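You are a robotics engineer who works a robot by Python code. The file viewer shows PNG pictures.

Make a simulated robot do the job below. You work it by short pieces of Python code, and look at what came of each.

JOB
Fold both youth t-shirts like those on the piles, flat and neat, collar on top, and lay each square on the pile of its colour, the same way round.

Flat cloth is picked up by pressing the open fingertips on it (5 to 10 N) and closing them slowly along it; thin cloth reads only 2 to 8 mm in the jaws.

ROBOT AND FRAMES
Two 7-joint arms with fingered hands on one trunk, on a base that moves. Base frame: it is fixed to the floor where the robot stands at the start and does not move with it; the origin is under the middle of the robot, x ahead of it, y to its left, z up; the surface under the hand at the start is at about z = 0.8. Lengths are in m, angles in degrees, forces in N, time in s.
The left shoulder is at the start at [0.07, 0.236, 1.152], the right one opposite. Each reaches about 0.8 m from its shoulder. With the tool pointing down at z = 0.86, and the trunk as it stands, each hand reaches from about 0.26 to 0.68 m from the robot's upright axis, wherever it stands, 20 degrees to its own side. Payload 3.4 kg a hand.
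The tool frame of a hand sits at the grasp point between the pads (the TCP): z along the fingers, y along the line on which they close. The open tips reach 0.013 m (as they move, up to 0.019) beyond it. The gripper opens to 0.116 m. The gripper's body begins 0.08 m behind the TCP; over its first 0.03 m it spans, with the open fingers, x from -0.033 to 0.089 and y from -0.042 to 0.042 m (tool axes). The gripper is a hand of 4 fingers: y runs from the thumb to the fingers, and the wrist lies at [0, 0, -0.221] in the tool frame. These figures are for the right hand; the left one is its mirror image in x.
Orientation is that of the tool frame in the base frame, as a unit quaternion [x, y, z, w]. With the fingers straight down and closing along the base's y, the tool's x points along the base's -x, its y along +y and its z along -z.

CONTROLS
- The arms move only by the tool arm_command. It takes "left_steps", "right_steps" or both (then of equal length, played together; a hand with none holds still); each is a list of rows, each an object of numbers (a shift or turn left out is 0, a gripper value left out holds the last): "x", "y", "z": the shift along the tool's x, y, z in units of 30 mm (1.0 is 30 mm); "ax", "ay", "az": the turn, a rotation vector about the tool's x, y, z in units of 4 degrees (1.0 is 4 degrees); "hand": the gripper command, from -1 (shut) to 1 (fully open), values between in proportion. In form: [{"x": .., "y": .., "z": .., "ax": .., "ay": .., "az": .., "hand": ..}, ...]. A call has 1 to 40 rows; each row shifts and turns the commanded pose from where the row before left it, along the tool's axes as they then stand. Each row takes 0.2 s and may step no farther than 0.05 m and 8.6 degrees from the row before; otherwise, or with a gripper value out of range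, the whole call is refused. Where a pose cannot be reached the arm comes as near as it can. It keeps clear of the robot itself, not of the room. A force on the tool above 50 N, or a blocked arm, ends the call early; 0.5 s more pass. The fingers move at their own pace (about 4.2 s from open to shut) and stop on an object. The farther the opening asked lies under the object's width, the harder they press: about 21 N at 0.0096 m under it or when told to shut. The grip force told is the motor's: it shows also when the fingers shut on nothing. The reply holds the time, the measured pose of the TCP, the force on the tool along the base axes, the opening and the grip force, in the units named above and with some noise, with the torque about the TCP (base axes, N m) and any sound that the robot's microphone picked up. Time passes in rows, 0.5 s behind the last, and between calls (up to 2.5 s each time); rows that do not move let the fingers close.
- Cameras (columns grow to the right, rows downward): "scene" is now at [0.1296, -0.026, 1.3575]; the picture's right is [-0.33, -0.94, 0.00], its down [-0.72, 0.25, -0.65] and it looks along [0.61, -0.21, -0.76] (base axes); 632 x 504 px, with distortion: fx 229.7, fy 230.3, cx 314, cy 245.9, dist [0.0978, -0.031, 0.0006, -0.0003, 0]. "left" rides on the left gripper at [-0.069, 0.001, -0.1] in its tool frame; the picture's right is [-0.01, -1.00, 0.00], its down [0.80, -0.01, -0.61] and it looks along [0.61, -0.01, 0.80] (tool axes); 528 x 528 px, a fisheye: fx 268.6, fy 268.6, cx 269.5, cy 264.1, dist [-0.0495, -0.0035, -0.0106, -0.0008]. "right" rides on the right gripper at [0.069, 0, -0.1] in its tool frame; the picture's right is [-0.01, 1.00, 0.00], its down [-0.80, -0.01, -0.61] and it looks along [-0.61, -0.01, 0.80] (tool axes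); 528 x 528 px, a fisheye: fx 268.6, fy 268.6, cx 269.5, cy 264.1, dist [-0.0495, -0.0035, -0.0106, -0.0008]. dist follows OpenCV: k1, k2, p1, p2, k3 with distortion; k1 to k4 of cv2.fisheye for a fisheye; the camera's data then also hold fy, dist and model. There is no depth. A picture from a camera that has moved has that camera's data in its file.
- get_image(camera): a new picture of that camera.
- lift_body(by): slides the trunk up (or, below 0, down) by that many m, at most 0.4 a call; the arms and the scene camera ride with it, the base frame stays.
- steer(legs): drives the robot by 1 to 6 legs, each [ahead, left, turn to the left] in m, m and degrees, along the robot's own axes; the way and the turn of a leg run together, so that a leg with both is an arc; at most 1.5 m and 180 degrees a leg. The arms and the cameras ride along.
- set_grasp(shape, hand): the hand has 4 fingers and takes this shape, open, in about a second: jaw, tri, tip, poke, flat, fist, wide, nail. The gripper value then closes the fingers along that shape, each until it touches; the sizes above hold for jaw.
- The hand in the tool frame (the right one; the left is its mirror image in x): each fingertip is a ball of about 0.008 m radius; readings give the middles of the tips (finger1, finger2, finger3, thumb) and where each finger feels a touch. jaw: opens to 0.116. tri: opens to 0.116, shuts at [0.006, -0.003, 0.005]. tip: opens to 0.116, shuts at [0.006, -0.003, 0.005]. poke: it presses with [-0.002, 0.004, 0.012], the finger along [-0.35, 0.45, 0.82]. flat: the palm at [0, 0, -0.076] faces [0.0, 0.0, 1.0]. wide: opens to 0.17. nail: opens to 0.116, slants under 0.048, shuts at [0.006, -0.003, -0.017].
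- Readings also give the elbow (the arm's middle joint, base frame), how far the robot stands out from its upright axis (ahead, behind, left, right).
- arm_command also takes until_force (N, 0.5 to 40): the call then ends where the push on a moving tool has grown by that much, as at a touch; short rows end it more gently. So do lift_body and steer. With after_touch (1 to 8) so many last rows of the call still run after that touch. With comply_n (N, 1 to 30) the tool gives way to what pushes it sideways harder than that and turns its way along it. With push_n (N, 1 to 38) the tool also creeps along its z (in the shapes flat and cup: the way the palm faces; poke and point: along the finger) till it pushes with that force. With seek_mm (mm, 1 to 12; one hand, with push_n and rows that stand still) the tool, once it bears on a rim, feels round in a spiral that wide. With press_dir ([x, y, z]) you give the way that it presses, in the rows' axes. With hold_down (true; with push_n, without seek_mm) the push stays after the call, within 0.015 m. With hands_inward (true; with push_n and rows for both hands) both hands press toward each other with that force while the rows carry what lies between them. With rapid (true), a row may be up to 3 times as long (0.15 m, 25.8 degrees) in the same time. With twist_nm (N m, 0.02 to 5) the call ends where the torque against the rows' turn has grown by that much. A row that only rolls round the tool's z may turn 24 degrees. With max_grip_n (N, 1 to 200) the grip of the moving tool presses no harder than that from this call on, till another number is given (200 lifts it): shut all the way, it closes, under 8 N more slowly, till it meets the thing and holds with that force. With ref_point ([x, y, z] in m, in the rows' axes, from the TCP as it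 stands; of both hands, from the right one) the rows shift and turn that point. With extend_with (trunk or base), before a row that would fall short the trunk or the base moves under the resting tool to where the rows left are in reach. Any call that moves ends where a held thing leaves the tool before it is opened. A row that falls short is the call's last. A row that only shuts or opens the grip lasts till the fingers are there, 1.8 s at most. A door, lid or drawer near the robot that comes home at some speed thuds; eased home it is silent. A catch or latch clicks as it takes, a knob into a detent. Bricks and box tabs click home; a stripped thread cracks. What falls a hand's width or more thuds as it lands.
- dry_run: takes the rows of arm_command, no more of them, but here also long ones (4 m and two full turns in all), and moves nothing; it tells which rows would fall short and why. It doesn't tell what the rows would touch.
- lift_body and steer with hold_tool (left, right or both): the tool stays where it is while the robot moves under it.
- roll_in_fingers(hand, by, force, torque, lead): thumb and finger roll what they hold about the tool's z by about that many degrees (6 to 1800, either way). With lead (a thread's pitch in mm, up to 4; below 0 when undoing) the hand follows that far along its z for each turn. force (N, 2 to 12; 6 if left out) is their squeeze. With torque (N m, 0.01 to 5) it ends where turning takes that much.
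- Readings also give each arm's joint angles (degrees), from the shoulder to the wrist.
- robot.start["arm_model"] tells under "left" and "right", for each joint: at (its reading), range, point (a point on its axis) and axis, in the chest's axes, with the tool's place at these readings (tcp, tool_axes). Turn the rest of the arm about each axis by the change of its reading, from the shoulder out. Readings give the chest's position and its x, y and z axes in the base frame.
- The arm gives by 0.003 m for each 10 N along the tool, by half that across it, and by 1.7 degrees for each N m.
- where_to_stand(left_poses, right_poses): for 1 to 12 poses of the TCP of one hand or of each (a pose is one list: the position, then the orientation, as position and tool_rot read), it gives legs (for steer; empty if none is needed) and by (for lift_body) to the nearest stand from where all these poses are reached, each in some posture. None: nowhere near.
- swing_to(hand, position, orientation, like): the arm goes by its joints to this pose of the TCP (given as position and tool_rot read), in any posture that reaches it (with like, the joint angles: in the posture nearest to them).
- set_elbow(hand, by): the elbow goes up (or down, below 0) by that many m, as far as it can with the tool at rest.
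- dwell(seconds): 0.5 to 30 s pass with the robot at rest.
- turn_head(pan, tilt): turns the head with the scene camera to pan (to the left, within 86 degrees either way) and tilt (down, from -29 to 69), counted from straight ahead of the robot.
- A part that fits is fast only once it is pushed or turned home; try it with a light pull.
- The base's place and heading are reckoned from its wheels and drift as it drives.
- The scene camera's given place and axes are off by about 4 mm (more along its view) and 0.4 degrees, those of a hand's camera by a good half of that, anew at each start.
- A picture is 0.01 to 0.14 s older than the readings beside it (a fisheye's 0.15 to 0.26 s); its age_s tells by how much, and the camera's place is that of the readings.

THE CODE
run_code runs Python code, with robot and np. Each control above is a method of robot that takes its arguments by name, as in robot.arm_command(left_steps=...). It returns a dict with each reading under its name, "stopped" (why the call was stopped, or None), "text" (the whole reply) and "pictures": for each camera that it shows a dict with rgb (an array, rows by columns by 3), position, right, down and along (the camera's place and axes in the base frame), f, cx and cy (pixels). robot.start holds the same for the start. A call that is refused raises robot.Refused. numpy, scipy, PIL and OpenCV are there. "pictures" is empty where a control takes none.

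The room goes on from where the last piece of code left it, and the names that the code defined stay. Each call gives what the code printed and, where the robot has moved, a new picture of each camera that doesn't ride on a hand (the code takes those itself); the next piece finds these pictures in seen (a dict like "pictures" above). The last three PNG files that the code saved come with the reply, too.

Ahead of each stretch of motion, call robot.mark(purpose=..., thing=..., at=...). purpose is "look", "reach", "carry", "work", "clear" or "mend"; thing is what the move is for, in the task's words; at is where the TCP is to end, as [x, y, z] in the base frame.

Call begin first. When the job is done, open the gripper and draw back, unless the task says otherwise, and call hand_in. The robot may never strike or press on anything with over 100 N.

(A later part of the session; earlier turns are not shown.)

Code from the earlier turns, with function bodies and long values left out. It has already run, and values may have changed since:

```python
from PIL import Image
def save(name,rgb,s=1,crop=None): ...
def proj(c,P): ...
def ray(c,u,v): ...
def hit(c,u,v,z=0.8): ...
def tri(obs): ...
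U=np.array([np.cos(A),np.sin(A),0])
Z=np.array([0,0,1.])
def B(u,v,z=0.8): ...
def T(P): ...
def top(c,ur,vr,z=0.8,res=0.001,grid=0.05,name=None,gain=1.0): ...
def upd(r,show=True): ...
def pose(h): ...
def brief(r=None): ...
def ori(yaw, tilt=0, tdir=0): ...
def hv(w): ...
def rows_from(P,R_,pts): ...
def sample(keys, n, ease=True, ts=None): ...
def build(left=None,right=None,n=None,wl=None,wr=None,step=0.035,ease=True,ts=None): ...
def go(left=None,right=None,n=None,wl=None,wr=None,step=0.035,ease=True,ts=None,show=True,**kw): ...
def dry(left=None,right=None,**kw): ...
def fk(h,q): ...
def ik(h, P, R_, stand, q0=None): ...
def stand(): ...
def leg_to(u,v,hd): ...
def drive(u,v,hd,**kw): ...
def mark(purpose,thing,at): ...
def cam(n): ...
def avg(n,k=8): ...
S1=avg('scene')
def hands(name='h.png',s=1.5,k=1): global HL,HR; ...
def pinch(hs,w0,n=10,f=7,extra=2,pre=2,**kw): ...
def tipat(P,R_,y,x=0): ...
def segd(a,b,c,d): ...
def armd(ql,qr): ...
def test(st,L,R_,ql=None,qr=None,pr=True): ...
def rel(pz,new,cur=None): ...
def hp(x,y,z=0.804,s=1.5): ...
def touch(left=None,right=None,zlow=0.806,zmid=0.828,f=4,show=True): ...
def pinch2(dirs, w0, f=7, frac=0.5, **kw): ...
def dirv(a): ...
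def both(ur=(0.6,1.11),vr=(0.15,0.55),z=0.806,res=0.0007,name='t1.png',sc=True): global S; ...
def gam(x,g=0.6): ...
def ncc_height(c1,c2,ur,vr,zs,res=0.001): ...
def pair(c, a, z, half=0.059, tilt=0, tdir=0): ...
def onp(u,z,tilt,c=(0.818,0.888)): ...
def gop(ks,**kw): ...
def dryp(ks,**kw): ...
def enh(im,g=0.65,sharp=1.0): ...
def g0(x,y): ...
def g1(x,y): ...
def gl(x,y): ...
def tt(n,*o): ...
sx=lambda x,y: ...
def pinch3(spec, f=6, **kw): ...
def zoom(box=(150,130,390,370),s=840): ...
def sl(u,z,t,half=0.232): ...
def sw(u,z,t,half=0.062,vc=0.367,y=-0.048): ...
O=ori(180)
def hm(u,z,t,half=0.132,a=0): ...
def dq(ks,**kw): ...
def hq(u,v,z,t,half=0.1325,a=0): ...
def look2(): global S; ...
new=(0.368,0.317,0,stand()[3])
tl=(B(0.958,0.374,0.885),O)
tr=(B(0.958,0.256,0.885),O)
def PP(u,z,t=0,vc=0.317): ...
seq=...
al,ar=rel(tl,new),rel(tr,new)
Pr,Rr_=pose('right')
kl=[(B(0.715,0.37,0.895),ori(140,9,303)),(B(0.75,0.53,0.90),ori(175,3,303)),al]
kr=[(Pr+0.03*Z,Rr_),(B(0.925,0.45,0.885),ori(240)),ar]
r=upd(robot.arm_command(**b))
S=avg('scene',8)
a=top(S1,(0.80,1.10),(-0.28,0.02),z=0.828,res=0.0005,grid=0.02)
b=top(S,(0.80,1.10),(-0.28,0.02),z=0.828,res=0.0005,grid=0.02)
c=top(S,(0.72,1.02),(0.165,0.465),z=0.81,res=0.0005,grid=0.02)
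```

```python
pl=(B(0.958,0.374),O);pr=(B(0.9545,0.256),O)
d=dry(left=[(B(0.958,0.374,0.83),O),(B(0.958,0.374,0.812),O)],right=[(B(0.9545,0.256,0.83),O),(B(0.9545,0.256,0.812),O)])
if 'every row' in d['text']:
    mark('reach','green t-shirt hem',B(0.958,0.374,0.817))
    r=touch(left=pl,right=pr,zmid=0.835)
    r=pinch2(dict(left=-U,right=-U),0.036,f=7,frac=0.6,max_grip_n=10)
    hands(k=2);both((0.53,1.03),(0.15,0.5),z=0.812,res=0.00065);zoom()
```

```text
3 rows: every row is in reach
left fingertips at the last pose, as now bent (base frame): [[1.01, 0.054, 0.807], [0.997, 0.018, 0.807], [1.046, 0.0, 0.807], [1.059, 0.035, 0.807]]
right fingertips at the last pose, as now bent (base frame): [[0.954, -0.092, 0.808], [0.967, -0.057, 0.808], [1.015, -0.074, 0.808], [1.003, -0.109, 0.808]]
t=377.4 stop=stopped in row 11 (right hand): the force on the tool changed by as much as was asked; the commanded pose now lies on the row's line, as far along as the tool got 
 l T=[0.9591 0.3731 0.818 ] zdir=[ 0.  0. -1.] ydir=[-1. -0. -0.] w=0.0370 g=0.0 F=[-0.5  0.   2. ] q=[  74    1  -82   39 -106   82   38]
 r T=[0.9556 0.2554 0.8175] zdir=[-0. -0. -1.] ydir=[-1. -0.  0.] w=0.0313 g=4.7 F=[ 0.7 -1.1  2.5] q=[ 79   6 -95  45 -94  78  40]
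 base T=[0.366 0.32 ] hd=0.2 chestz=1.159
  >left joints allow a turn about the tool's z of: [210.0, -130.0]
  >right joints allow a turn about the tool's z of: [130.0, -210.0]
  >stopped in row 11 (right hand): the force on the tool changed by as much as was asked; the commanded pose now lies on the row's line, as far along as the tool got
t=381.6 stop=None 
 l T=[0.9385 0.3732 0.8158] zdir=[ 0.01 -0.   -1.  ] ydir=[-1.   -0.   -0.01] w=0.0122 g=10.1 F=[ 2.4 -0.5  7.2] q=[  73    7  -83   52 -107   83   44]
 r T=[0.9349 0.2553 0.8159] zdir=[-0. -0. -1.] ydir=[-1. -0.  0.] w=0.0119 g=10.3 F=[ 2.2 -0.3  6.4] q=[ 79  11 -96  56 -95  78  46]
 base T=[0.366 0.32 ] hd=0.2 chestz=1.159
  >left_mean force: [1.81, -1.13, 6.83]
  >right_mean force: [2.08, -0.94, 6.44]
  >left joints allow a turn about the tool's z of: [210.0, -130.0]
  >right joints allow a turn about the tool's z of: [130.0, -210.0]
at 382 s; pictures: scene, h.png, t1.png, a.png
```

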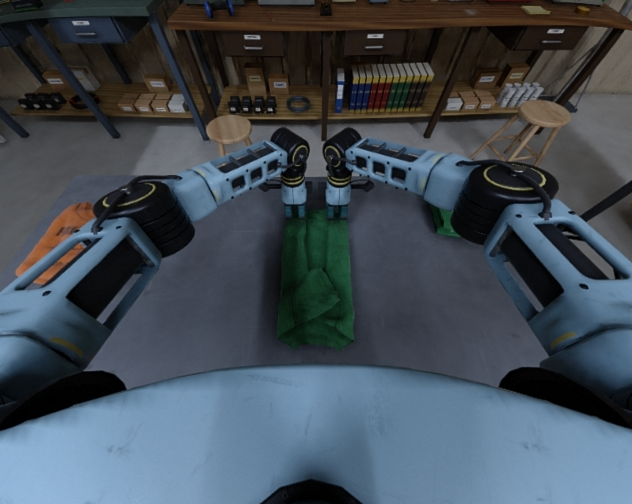

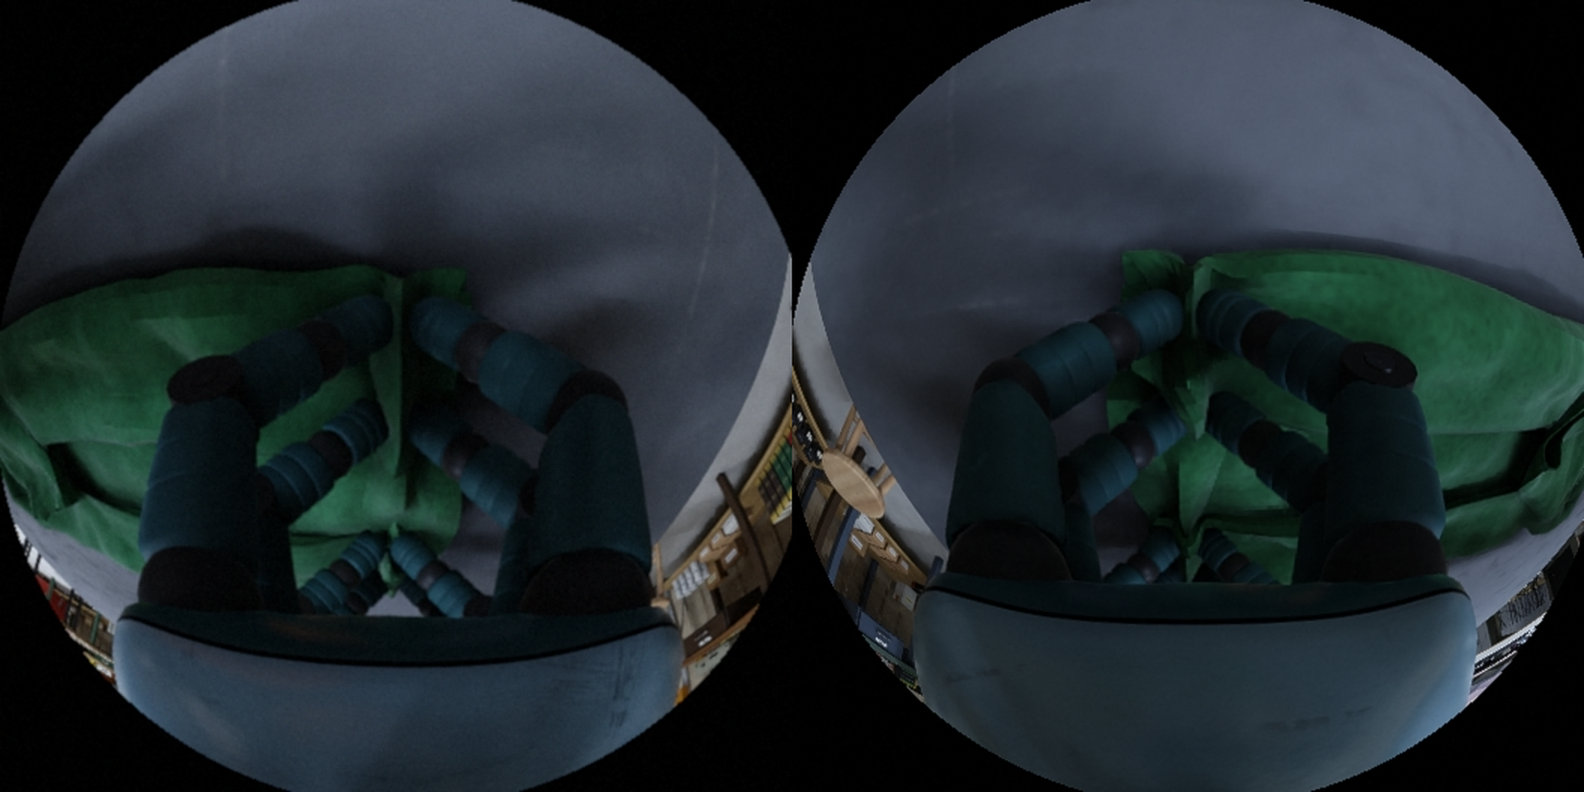

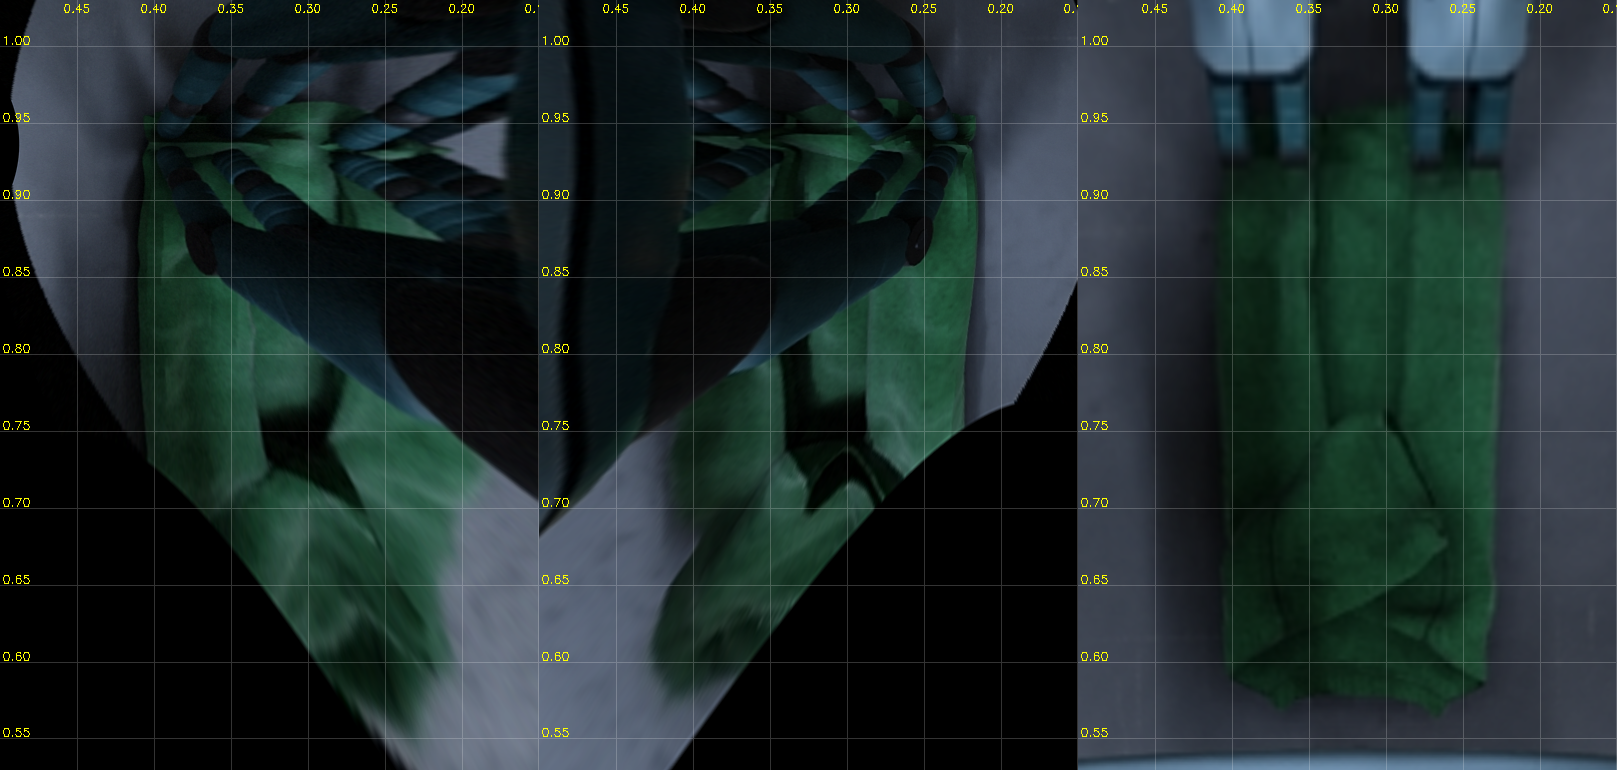

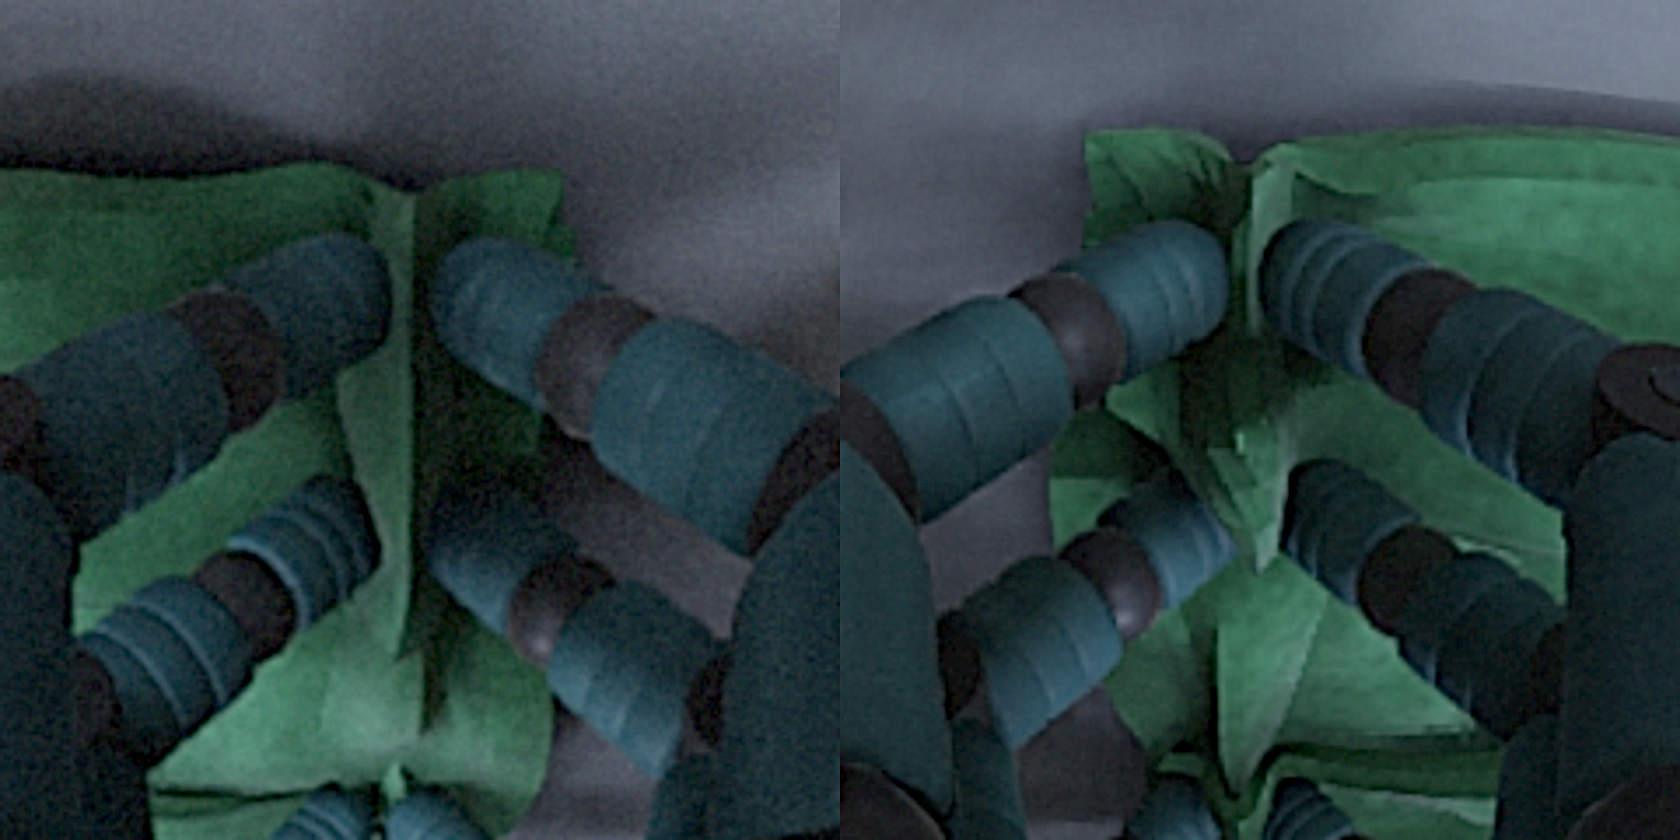

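```python
ks=[(0.923,0.862),(0.872,0.922),(0.802,0.948)]
kl=[(B(u+0.0018,0.3745,z),O) for u,z in ks];kr=[(B(u-0.0018,0.2565,z),O) for u,z in ks]
d=dry(left=kl,right=kr,step=0.022)
if 'every row' in d['text']:
    mark('work','green t-shirt (fold the hem up to the collar)',B(0.641,0.376,0.842))
    go(left=kl,right=kr,step=0.022)
    hands(k=3);zoom((100,60,440,400))
```

```text
13 rows: every row is in reach
left fingertips at the last pose, as now bent (base frame): [[0.883, 0.101, 0.944], [0.868, 0.066, 0.942], [0.887, 0.059, 0.942], [0.9, 0.094, 0.942]]
right fingertips at the last pose, as now bent (base frame): [[0.826, -0.045, 0.943], [0.837, -0.009, 0.942], [0.854, -0.015, 0.943], [0.843, -0.05, 0.942]]
t=384.8 stop=None 
 l T=[0.8035 0.3748 0.9454] zdir=[-0. -0. -1.] ydir=[-1. -0.  0.] w=0.0116 g=10.3 F=[0.1 0.4 0.2] q=[ 79  26 -76 102 -98 101  74]
 r T=[0.7992 0.2559 0.9446] zdir=[ 0.  0. -1.] ydir=[-1.  0. -0.] w=0.0103 g=10.1 F=[ 1.8 -0.9  0.1] q=[ 91  31 -89 105 -89  90  75]
 base T=[0.366 0.32 ] hd=0.2 chestz=1.159
  >left joints allow a turn about the tool's z of: [240.0, -100.0]
  >right joints allow a turn about the tool's z of: [100.0, -240.0]
at 385 s; pictures: scene, h.png, a.png
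```

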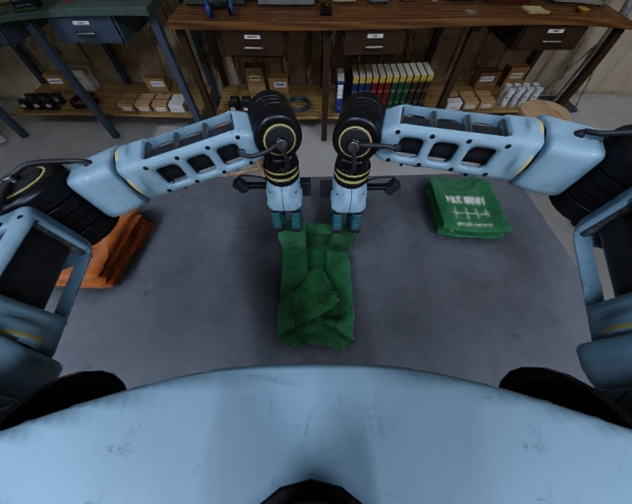

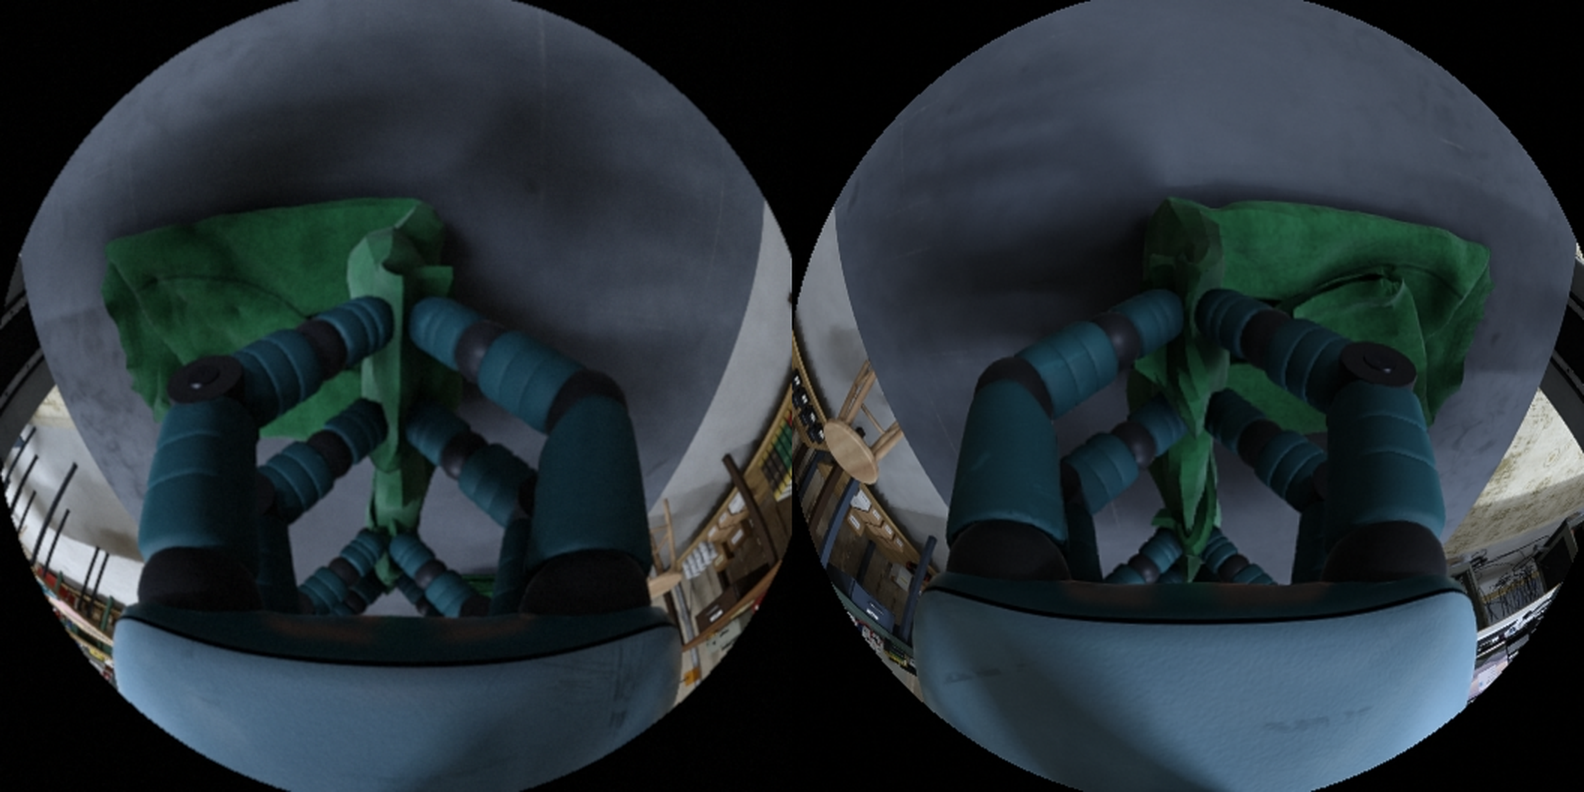

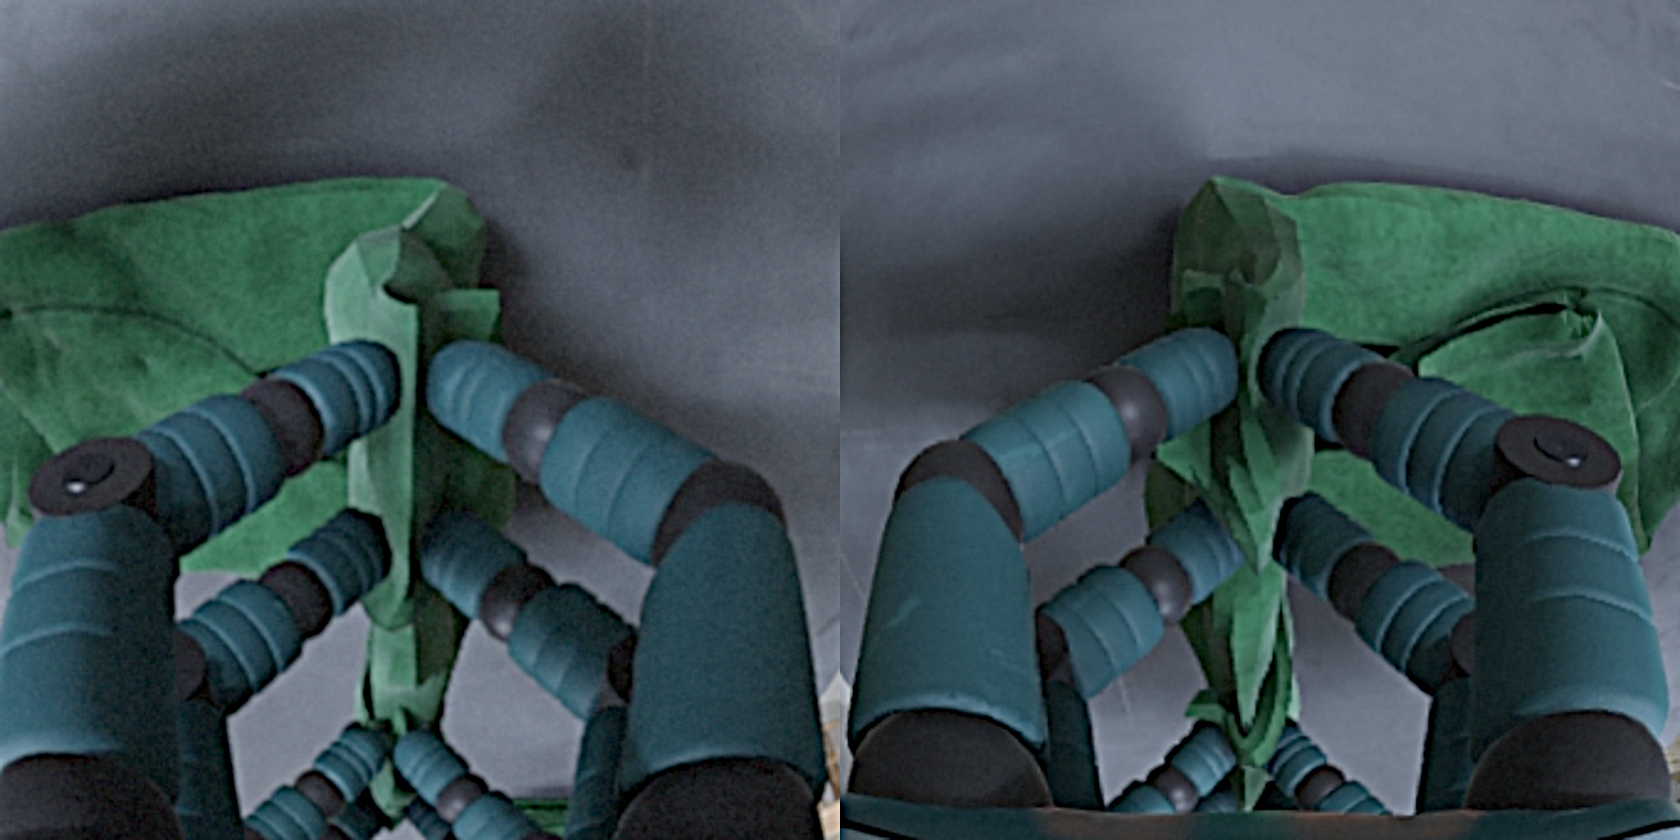

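```python
SP=avg('scene',12)
ks=[(0.717,0.928),(0.657,0.876),(0.641,0.842)]
kl=[(B(u+0.0018,0.376,z),O) for u,z in ks];kr=[(B(u-0.0018,0.258,z),O) for u,z in ks]
d=dry(left=kl,right=kr,step=0.022)
if 'every row' in d['text']:
    go(left=kl,right=kr,step=0.022)
    hands(k=3);both((0.53,0.85),(0.15,0.5),z=0.815,res=0.0006)
```

```text
12 rows: every row is in reach
left fingertips at the last pose, as now bent (base frame): [[0.732, 0.157, 0.841], [0.717, 0.122, 0.84], [0.735, 0.116, 0.839], [0.749, 0.15, 0.84]]
right fingertips at the last pose, as now bent (base frame): [[0.676, 0.011, 0.84], [0.687, 0.047, 0.839], [0.704, 0.041, 0.839], [0.693, 0.006, 0.839]]
t=388.6 stop=None 
 l T=[0.643  0.377  0.8423] zdir=[-0. -0. -1.] ydir=[-1. -0.  0.] w=0.0116 g=10.5 F=[-0.1 -0.1  0.3] q=[  65   33  -90  132 -114   94   98]
 r T=[0.64   0.2578 0.8425] zdir=[-0.01 -0.   -1.  ] ydir=[-1.    0.    0.01] w=0.0103 g=10.0 F=[ 0.6 -0.6  0.7] q=[  81   33 -103  134 -108   82  103]
 base T=[0.366 0.32 ] hd=0.2 chestz=1.157
  >left joints allow a turn about the tool's z of: [280.0, -80.0]
  >right joints allow a turn about the tool's z of: [70.0, -280.0]
at 389 s; pictures: scene, h.png, t1.png
```

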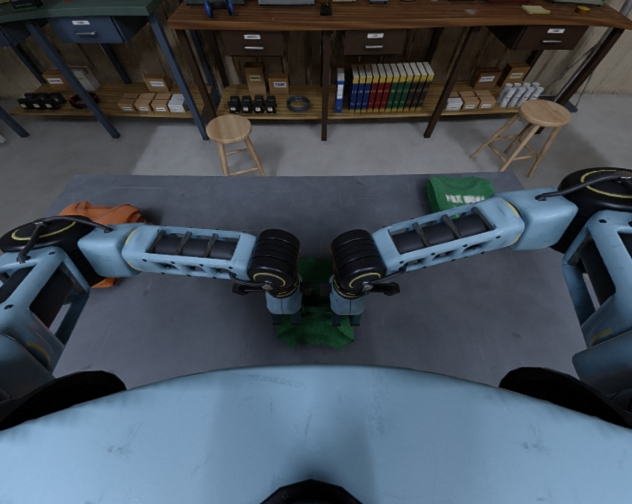

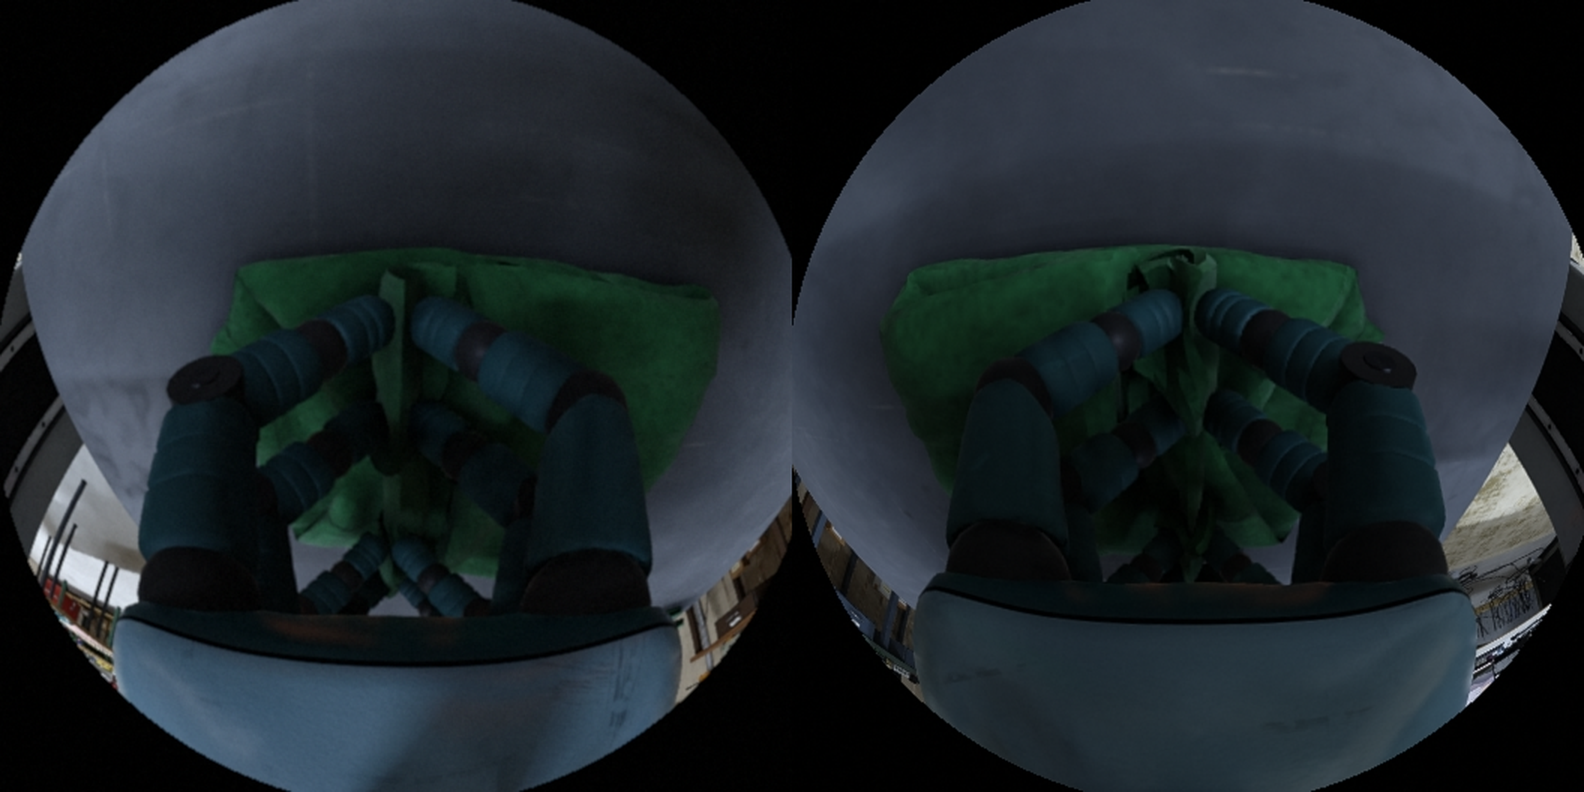

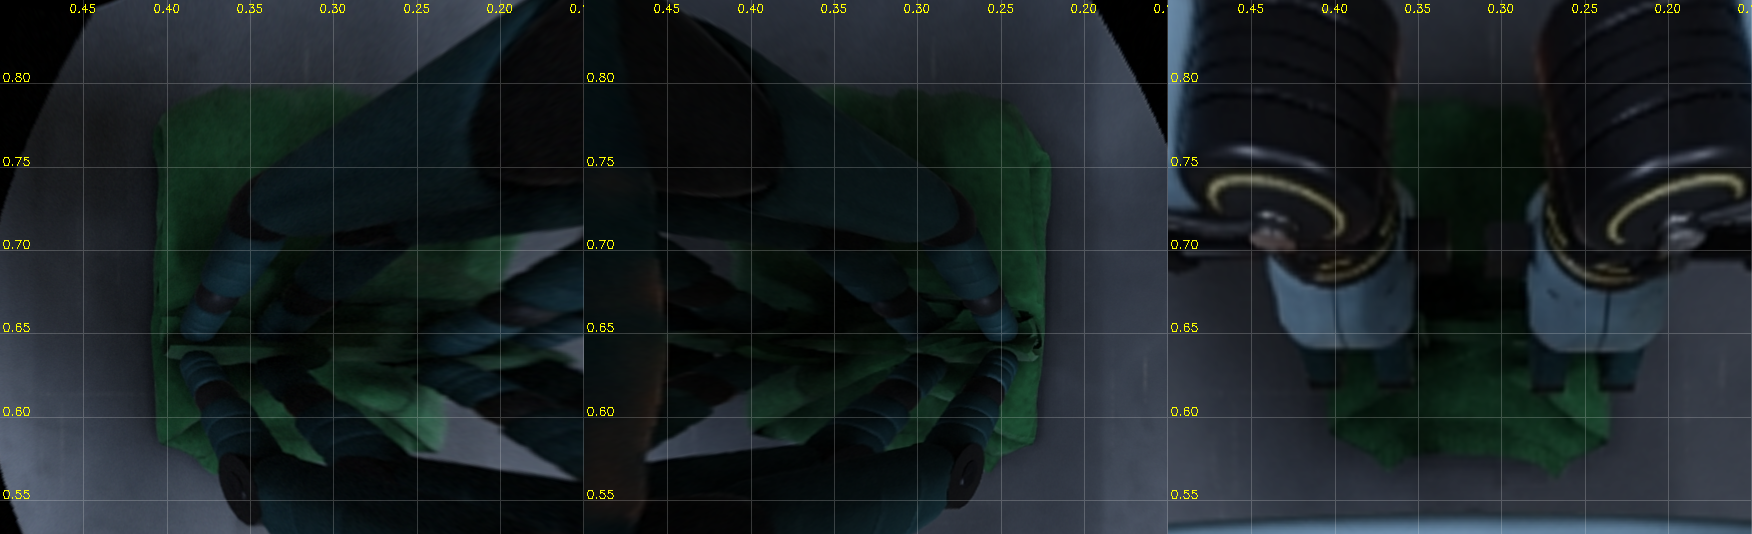

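```python
def ft(u,z,t,y=-0.033,vc=0.317): 
    Ro=ori(180,t,180);return tipat(B(u,vc+0.059,z),Ro,y),tipat(B(u,vc-0.059,z),Ro,y)
ks=[ft(0.680,0.842,4),ft(0.692,0.850,10),ft(0.703,0.847,17)]
if dq(ks,n=10,ts=[0,4,7,10],ease=False):
    mark('clear','green t-shirt hem',ks[-1][0][0])
    gop(ks,n=10,ts=[0,4,7,10],ease=False,wl=0.05,wr=0.05)
    hands(k=4);both((0.53,0.85),(0.15,0.5),z=0.825,res=0.0006);zoom((100,100,440,440))
```

```text
every row is in reach

t=391.2 stop=None 
 l T=[0.6732 0.3756 0.8616] zdir=[-0.29  0.01 -0.96] ydir=[-0.96  0.01  0.29] w=0.0502 g=0.0 F=[-0.6  0.4  0. ] q=[ 66  30 -82 115 -94  97  84]
 r T=[0.6721 0.2579 0.8615] zdir=[-0.29 -0.01 -0.96] ydir=[-0.96 -0.    0.29] w=0.0505 g=0.0 F=[ 0.2 -1.2  0. ] q=[ 81  33 -96 117 -86  86  83]
 base T=[0.366 0.32 ] hd=0.2 chestz=1.157
  >left joints allow a turn about the tool's z of: [250.0, -90.0]
  >right joints allow a turn about the tool's z of: [90.0, -250.0]
at 391 s; pictures: scene, h.png, t1.png, a.png
```

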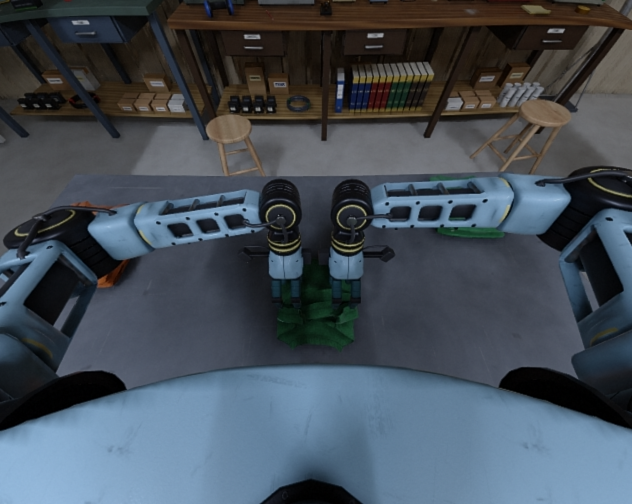

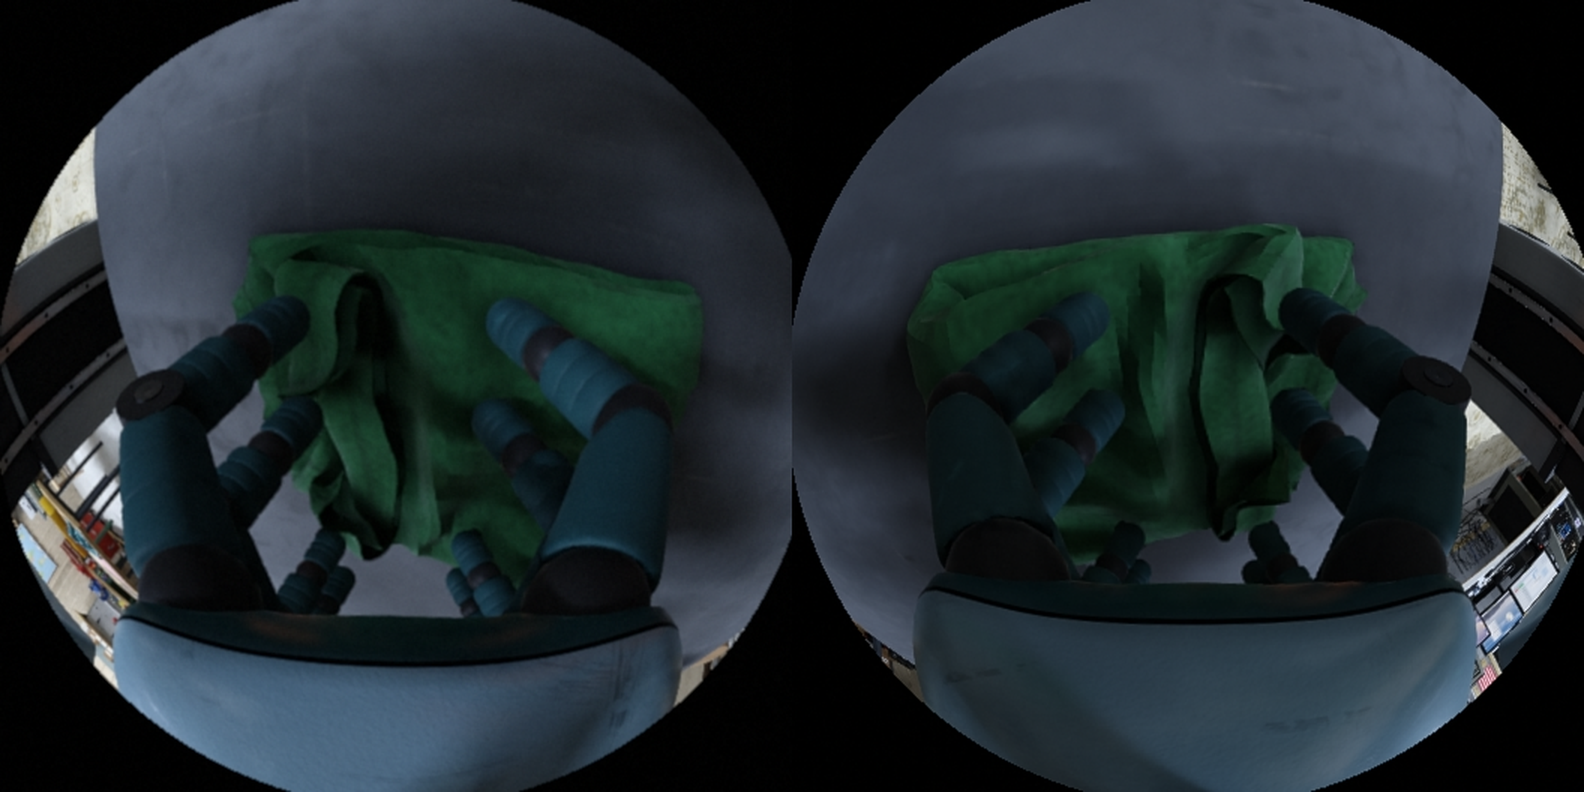

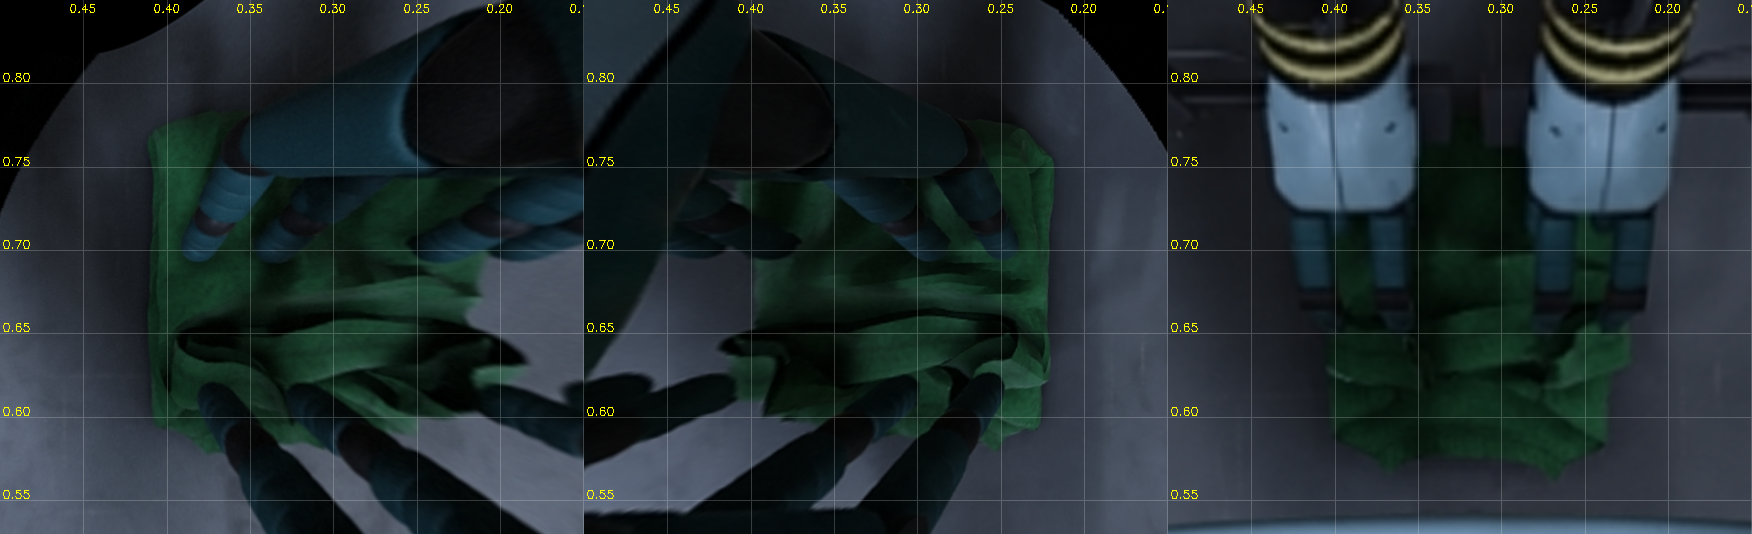

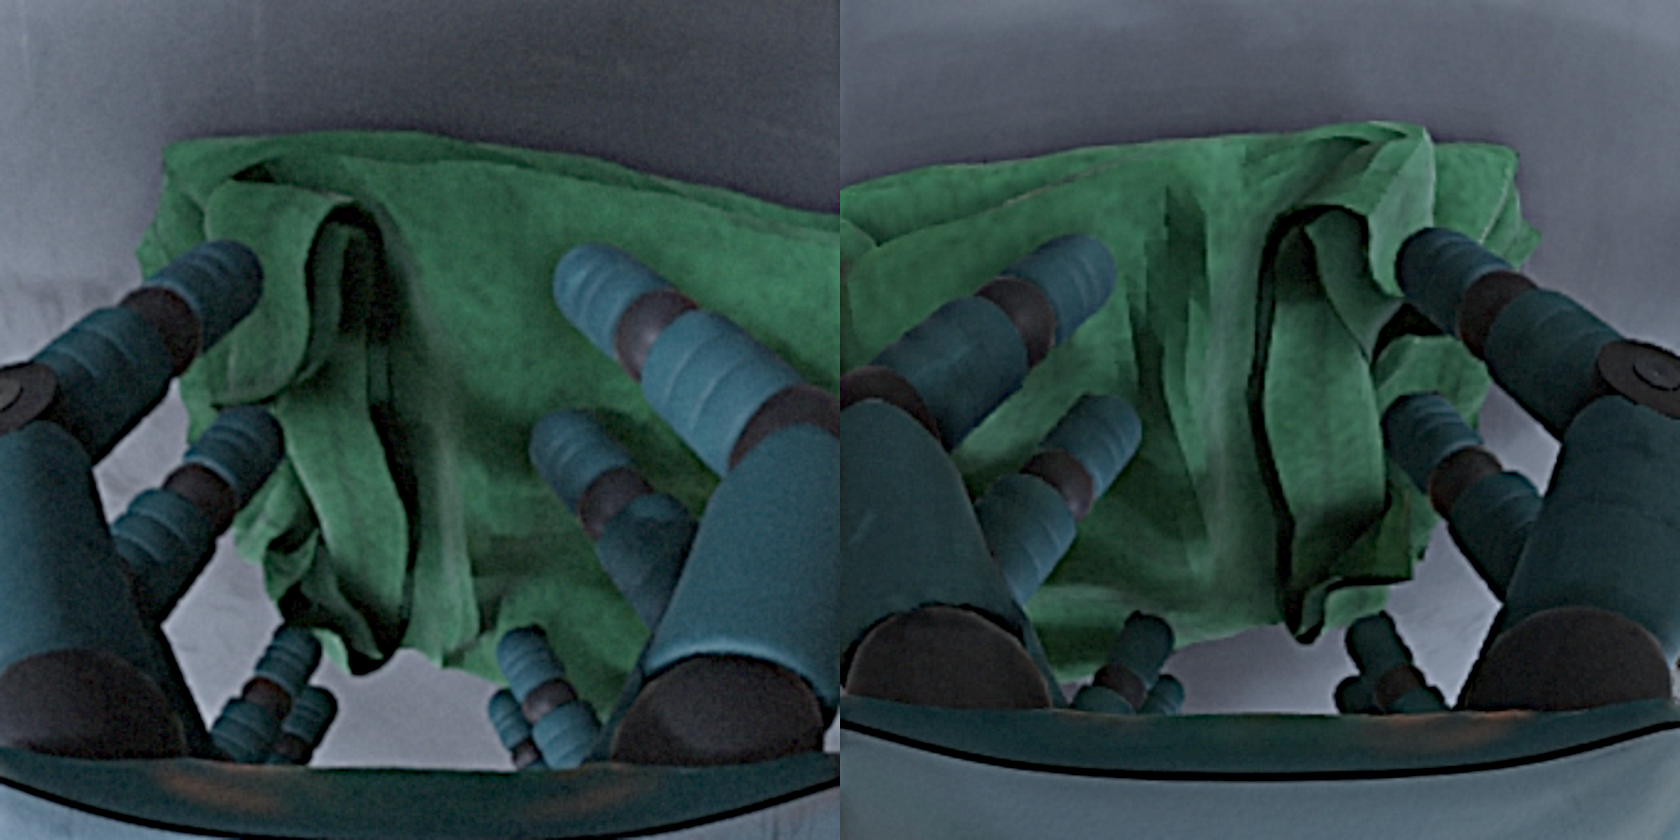

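```python
ks=[ft(0.688,0.832,20),ft(0.66,0.8305,20),ft(0.62,0.829,21),ft(0.582,0.825,22)]
ts=[0,3,6,11,16]
if dq(ks,n=16,ts=ts,ease=False):
    mark('work','green t-shirt hem (stroke flat)',ks[-1][0][0])
    gop(ks,n=16,ts=ts,ease=False)
    hands(k=4);both((0.53,0.85),(0.15,0.5),z=0.82,res=0.0006);zoom((150,100,528,478))
```

```text
every row is in reach

t=395.0 stop=None 
 l T=[0.5537 0.3758 0.8424] zdir=[-0.37  0.   -0.93] ydir=[-0.93 -0.    0.37] w=0.0502 g=0.1 F=[0.5 0.7 0.5] q=[ 58  32 -88 131 -98  93  99]
 r T=[0.5543 0.2583 0.8422] zdir=[-0.37  0.   -0.93] ydir=[-0.93 -0.    0.37] w=0.0508 g=0.1 F=[ 1.2 -1.3  0.7] q=[  75   34 -102  133  -91   80   99]
 base T=[0.366 0.32 ] hd=0.2 chestz=1.159
  >left joints allow a turn about the tool's z of: [270.0, -70.0]
  >right joints allow a turn about the tool's z of: [70.0, -270.0]
at 396 s; pictures: scene, h.png, t1.png, a.png
```

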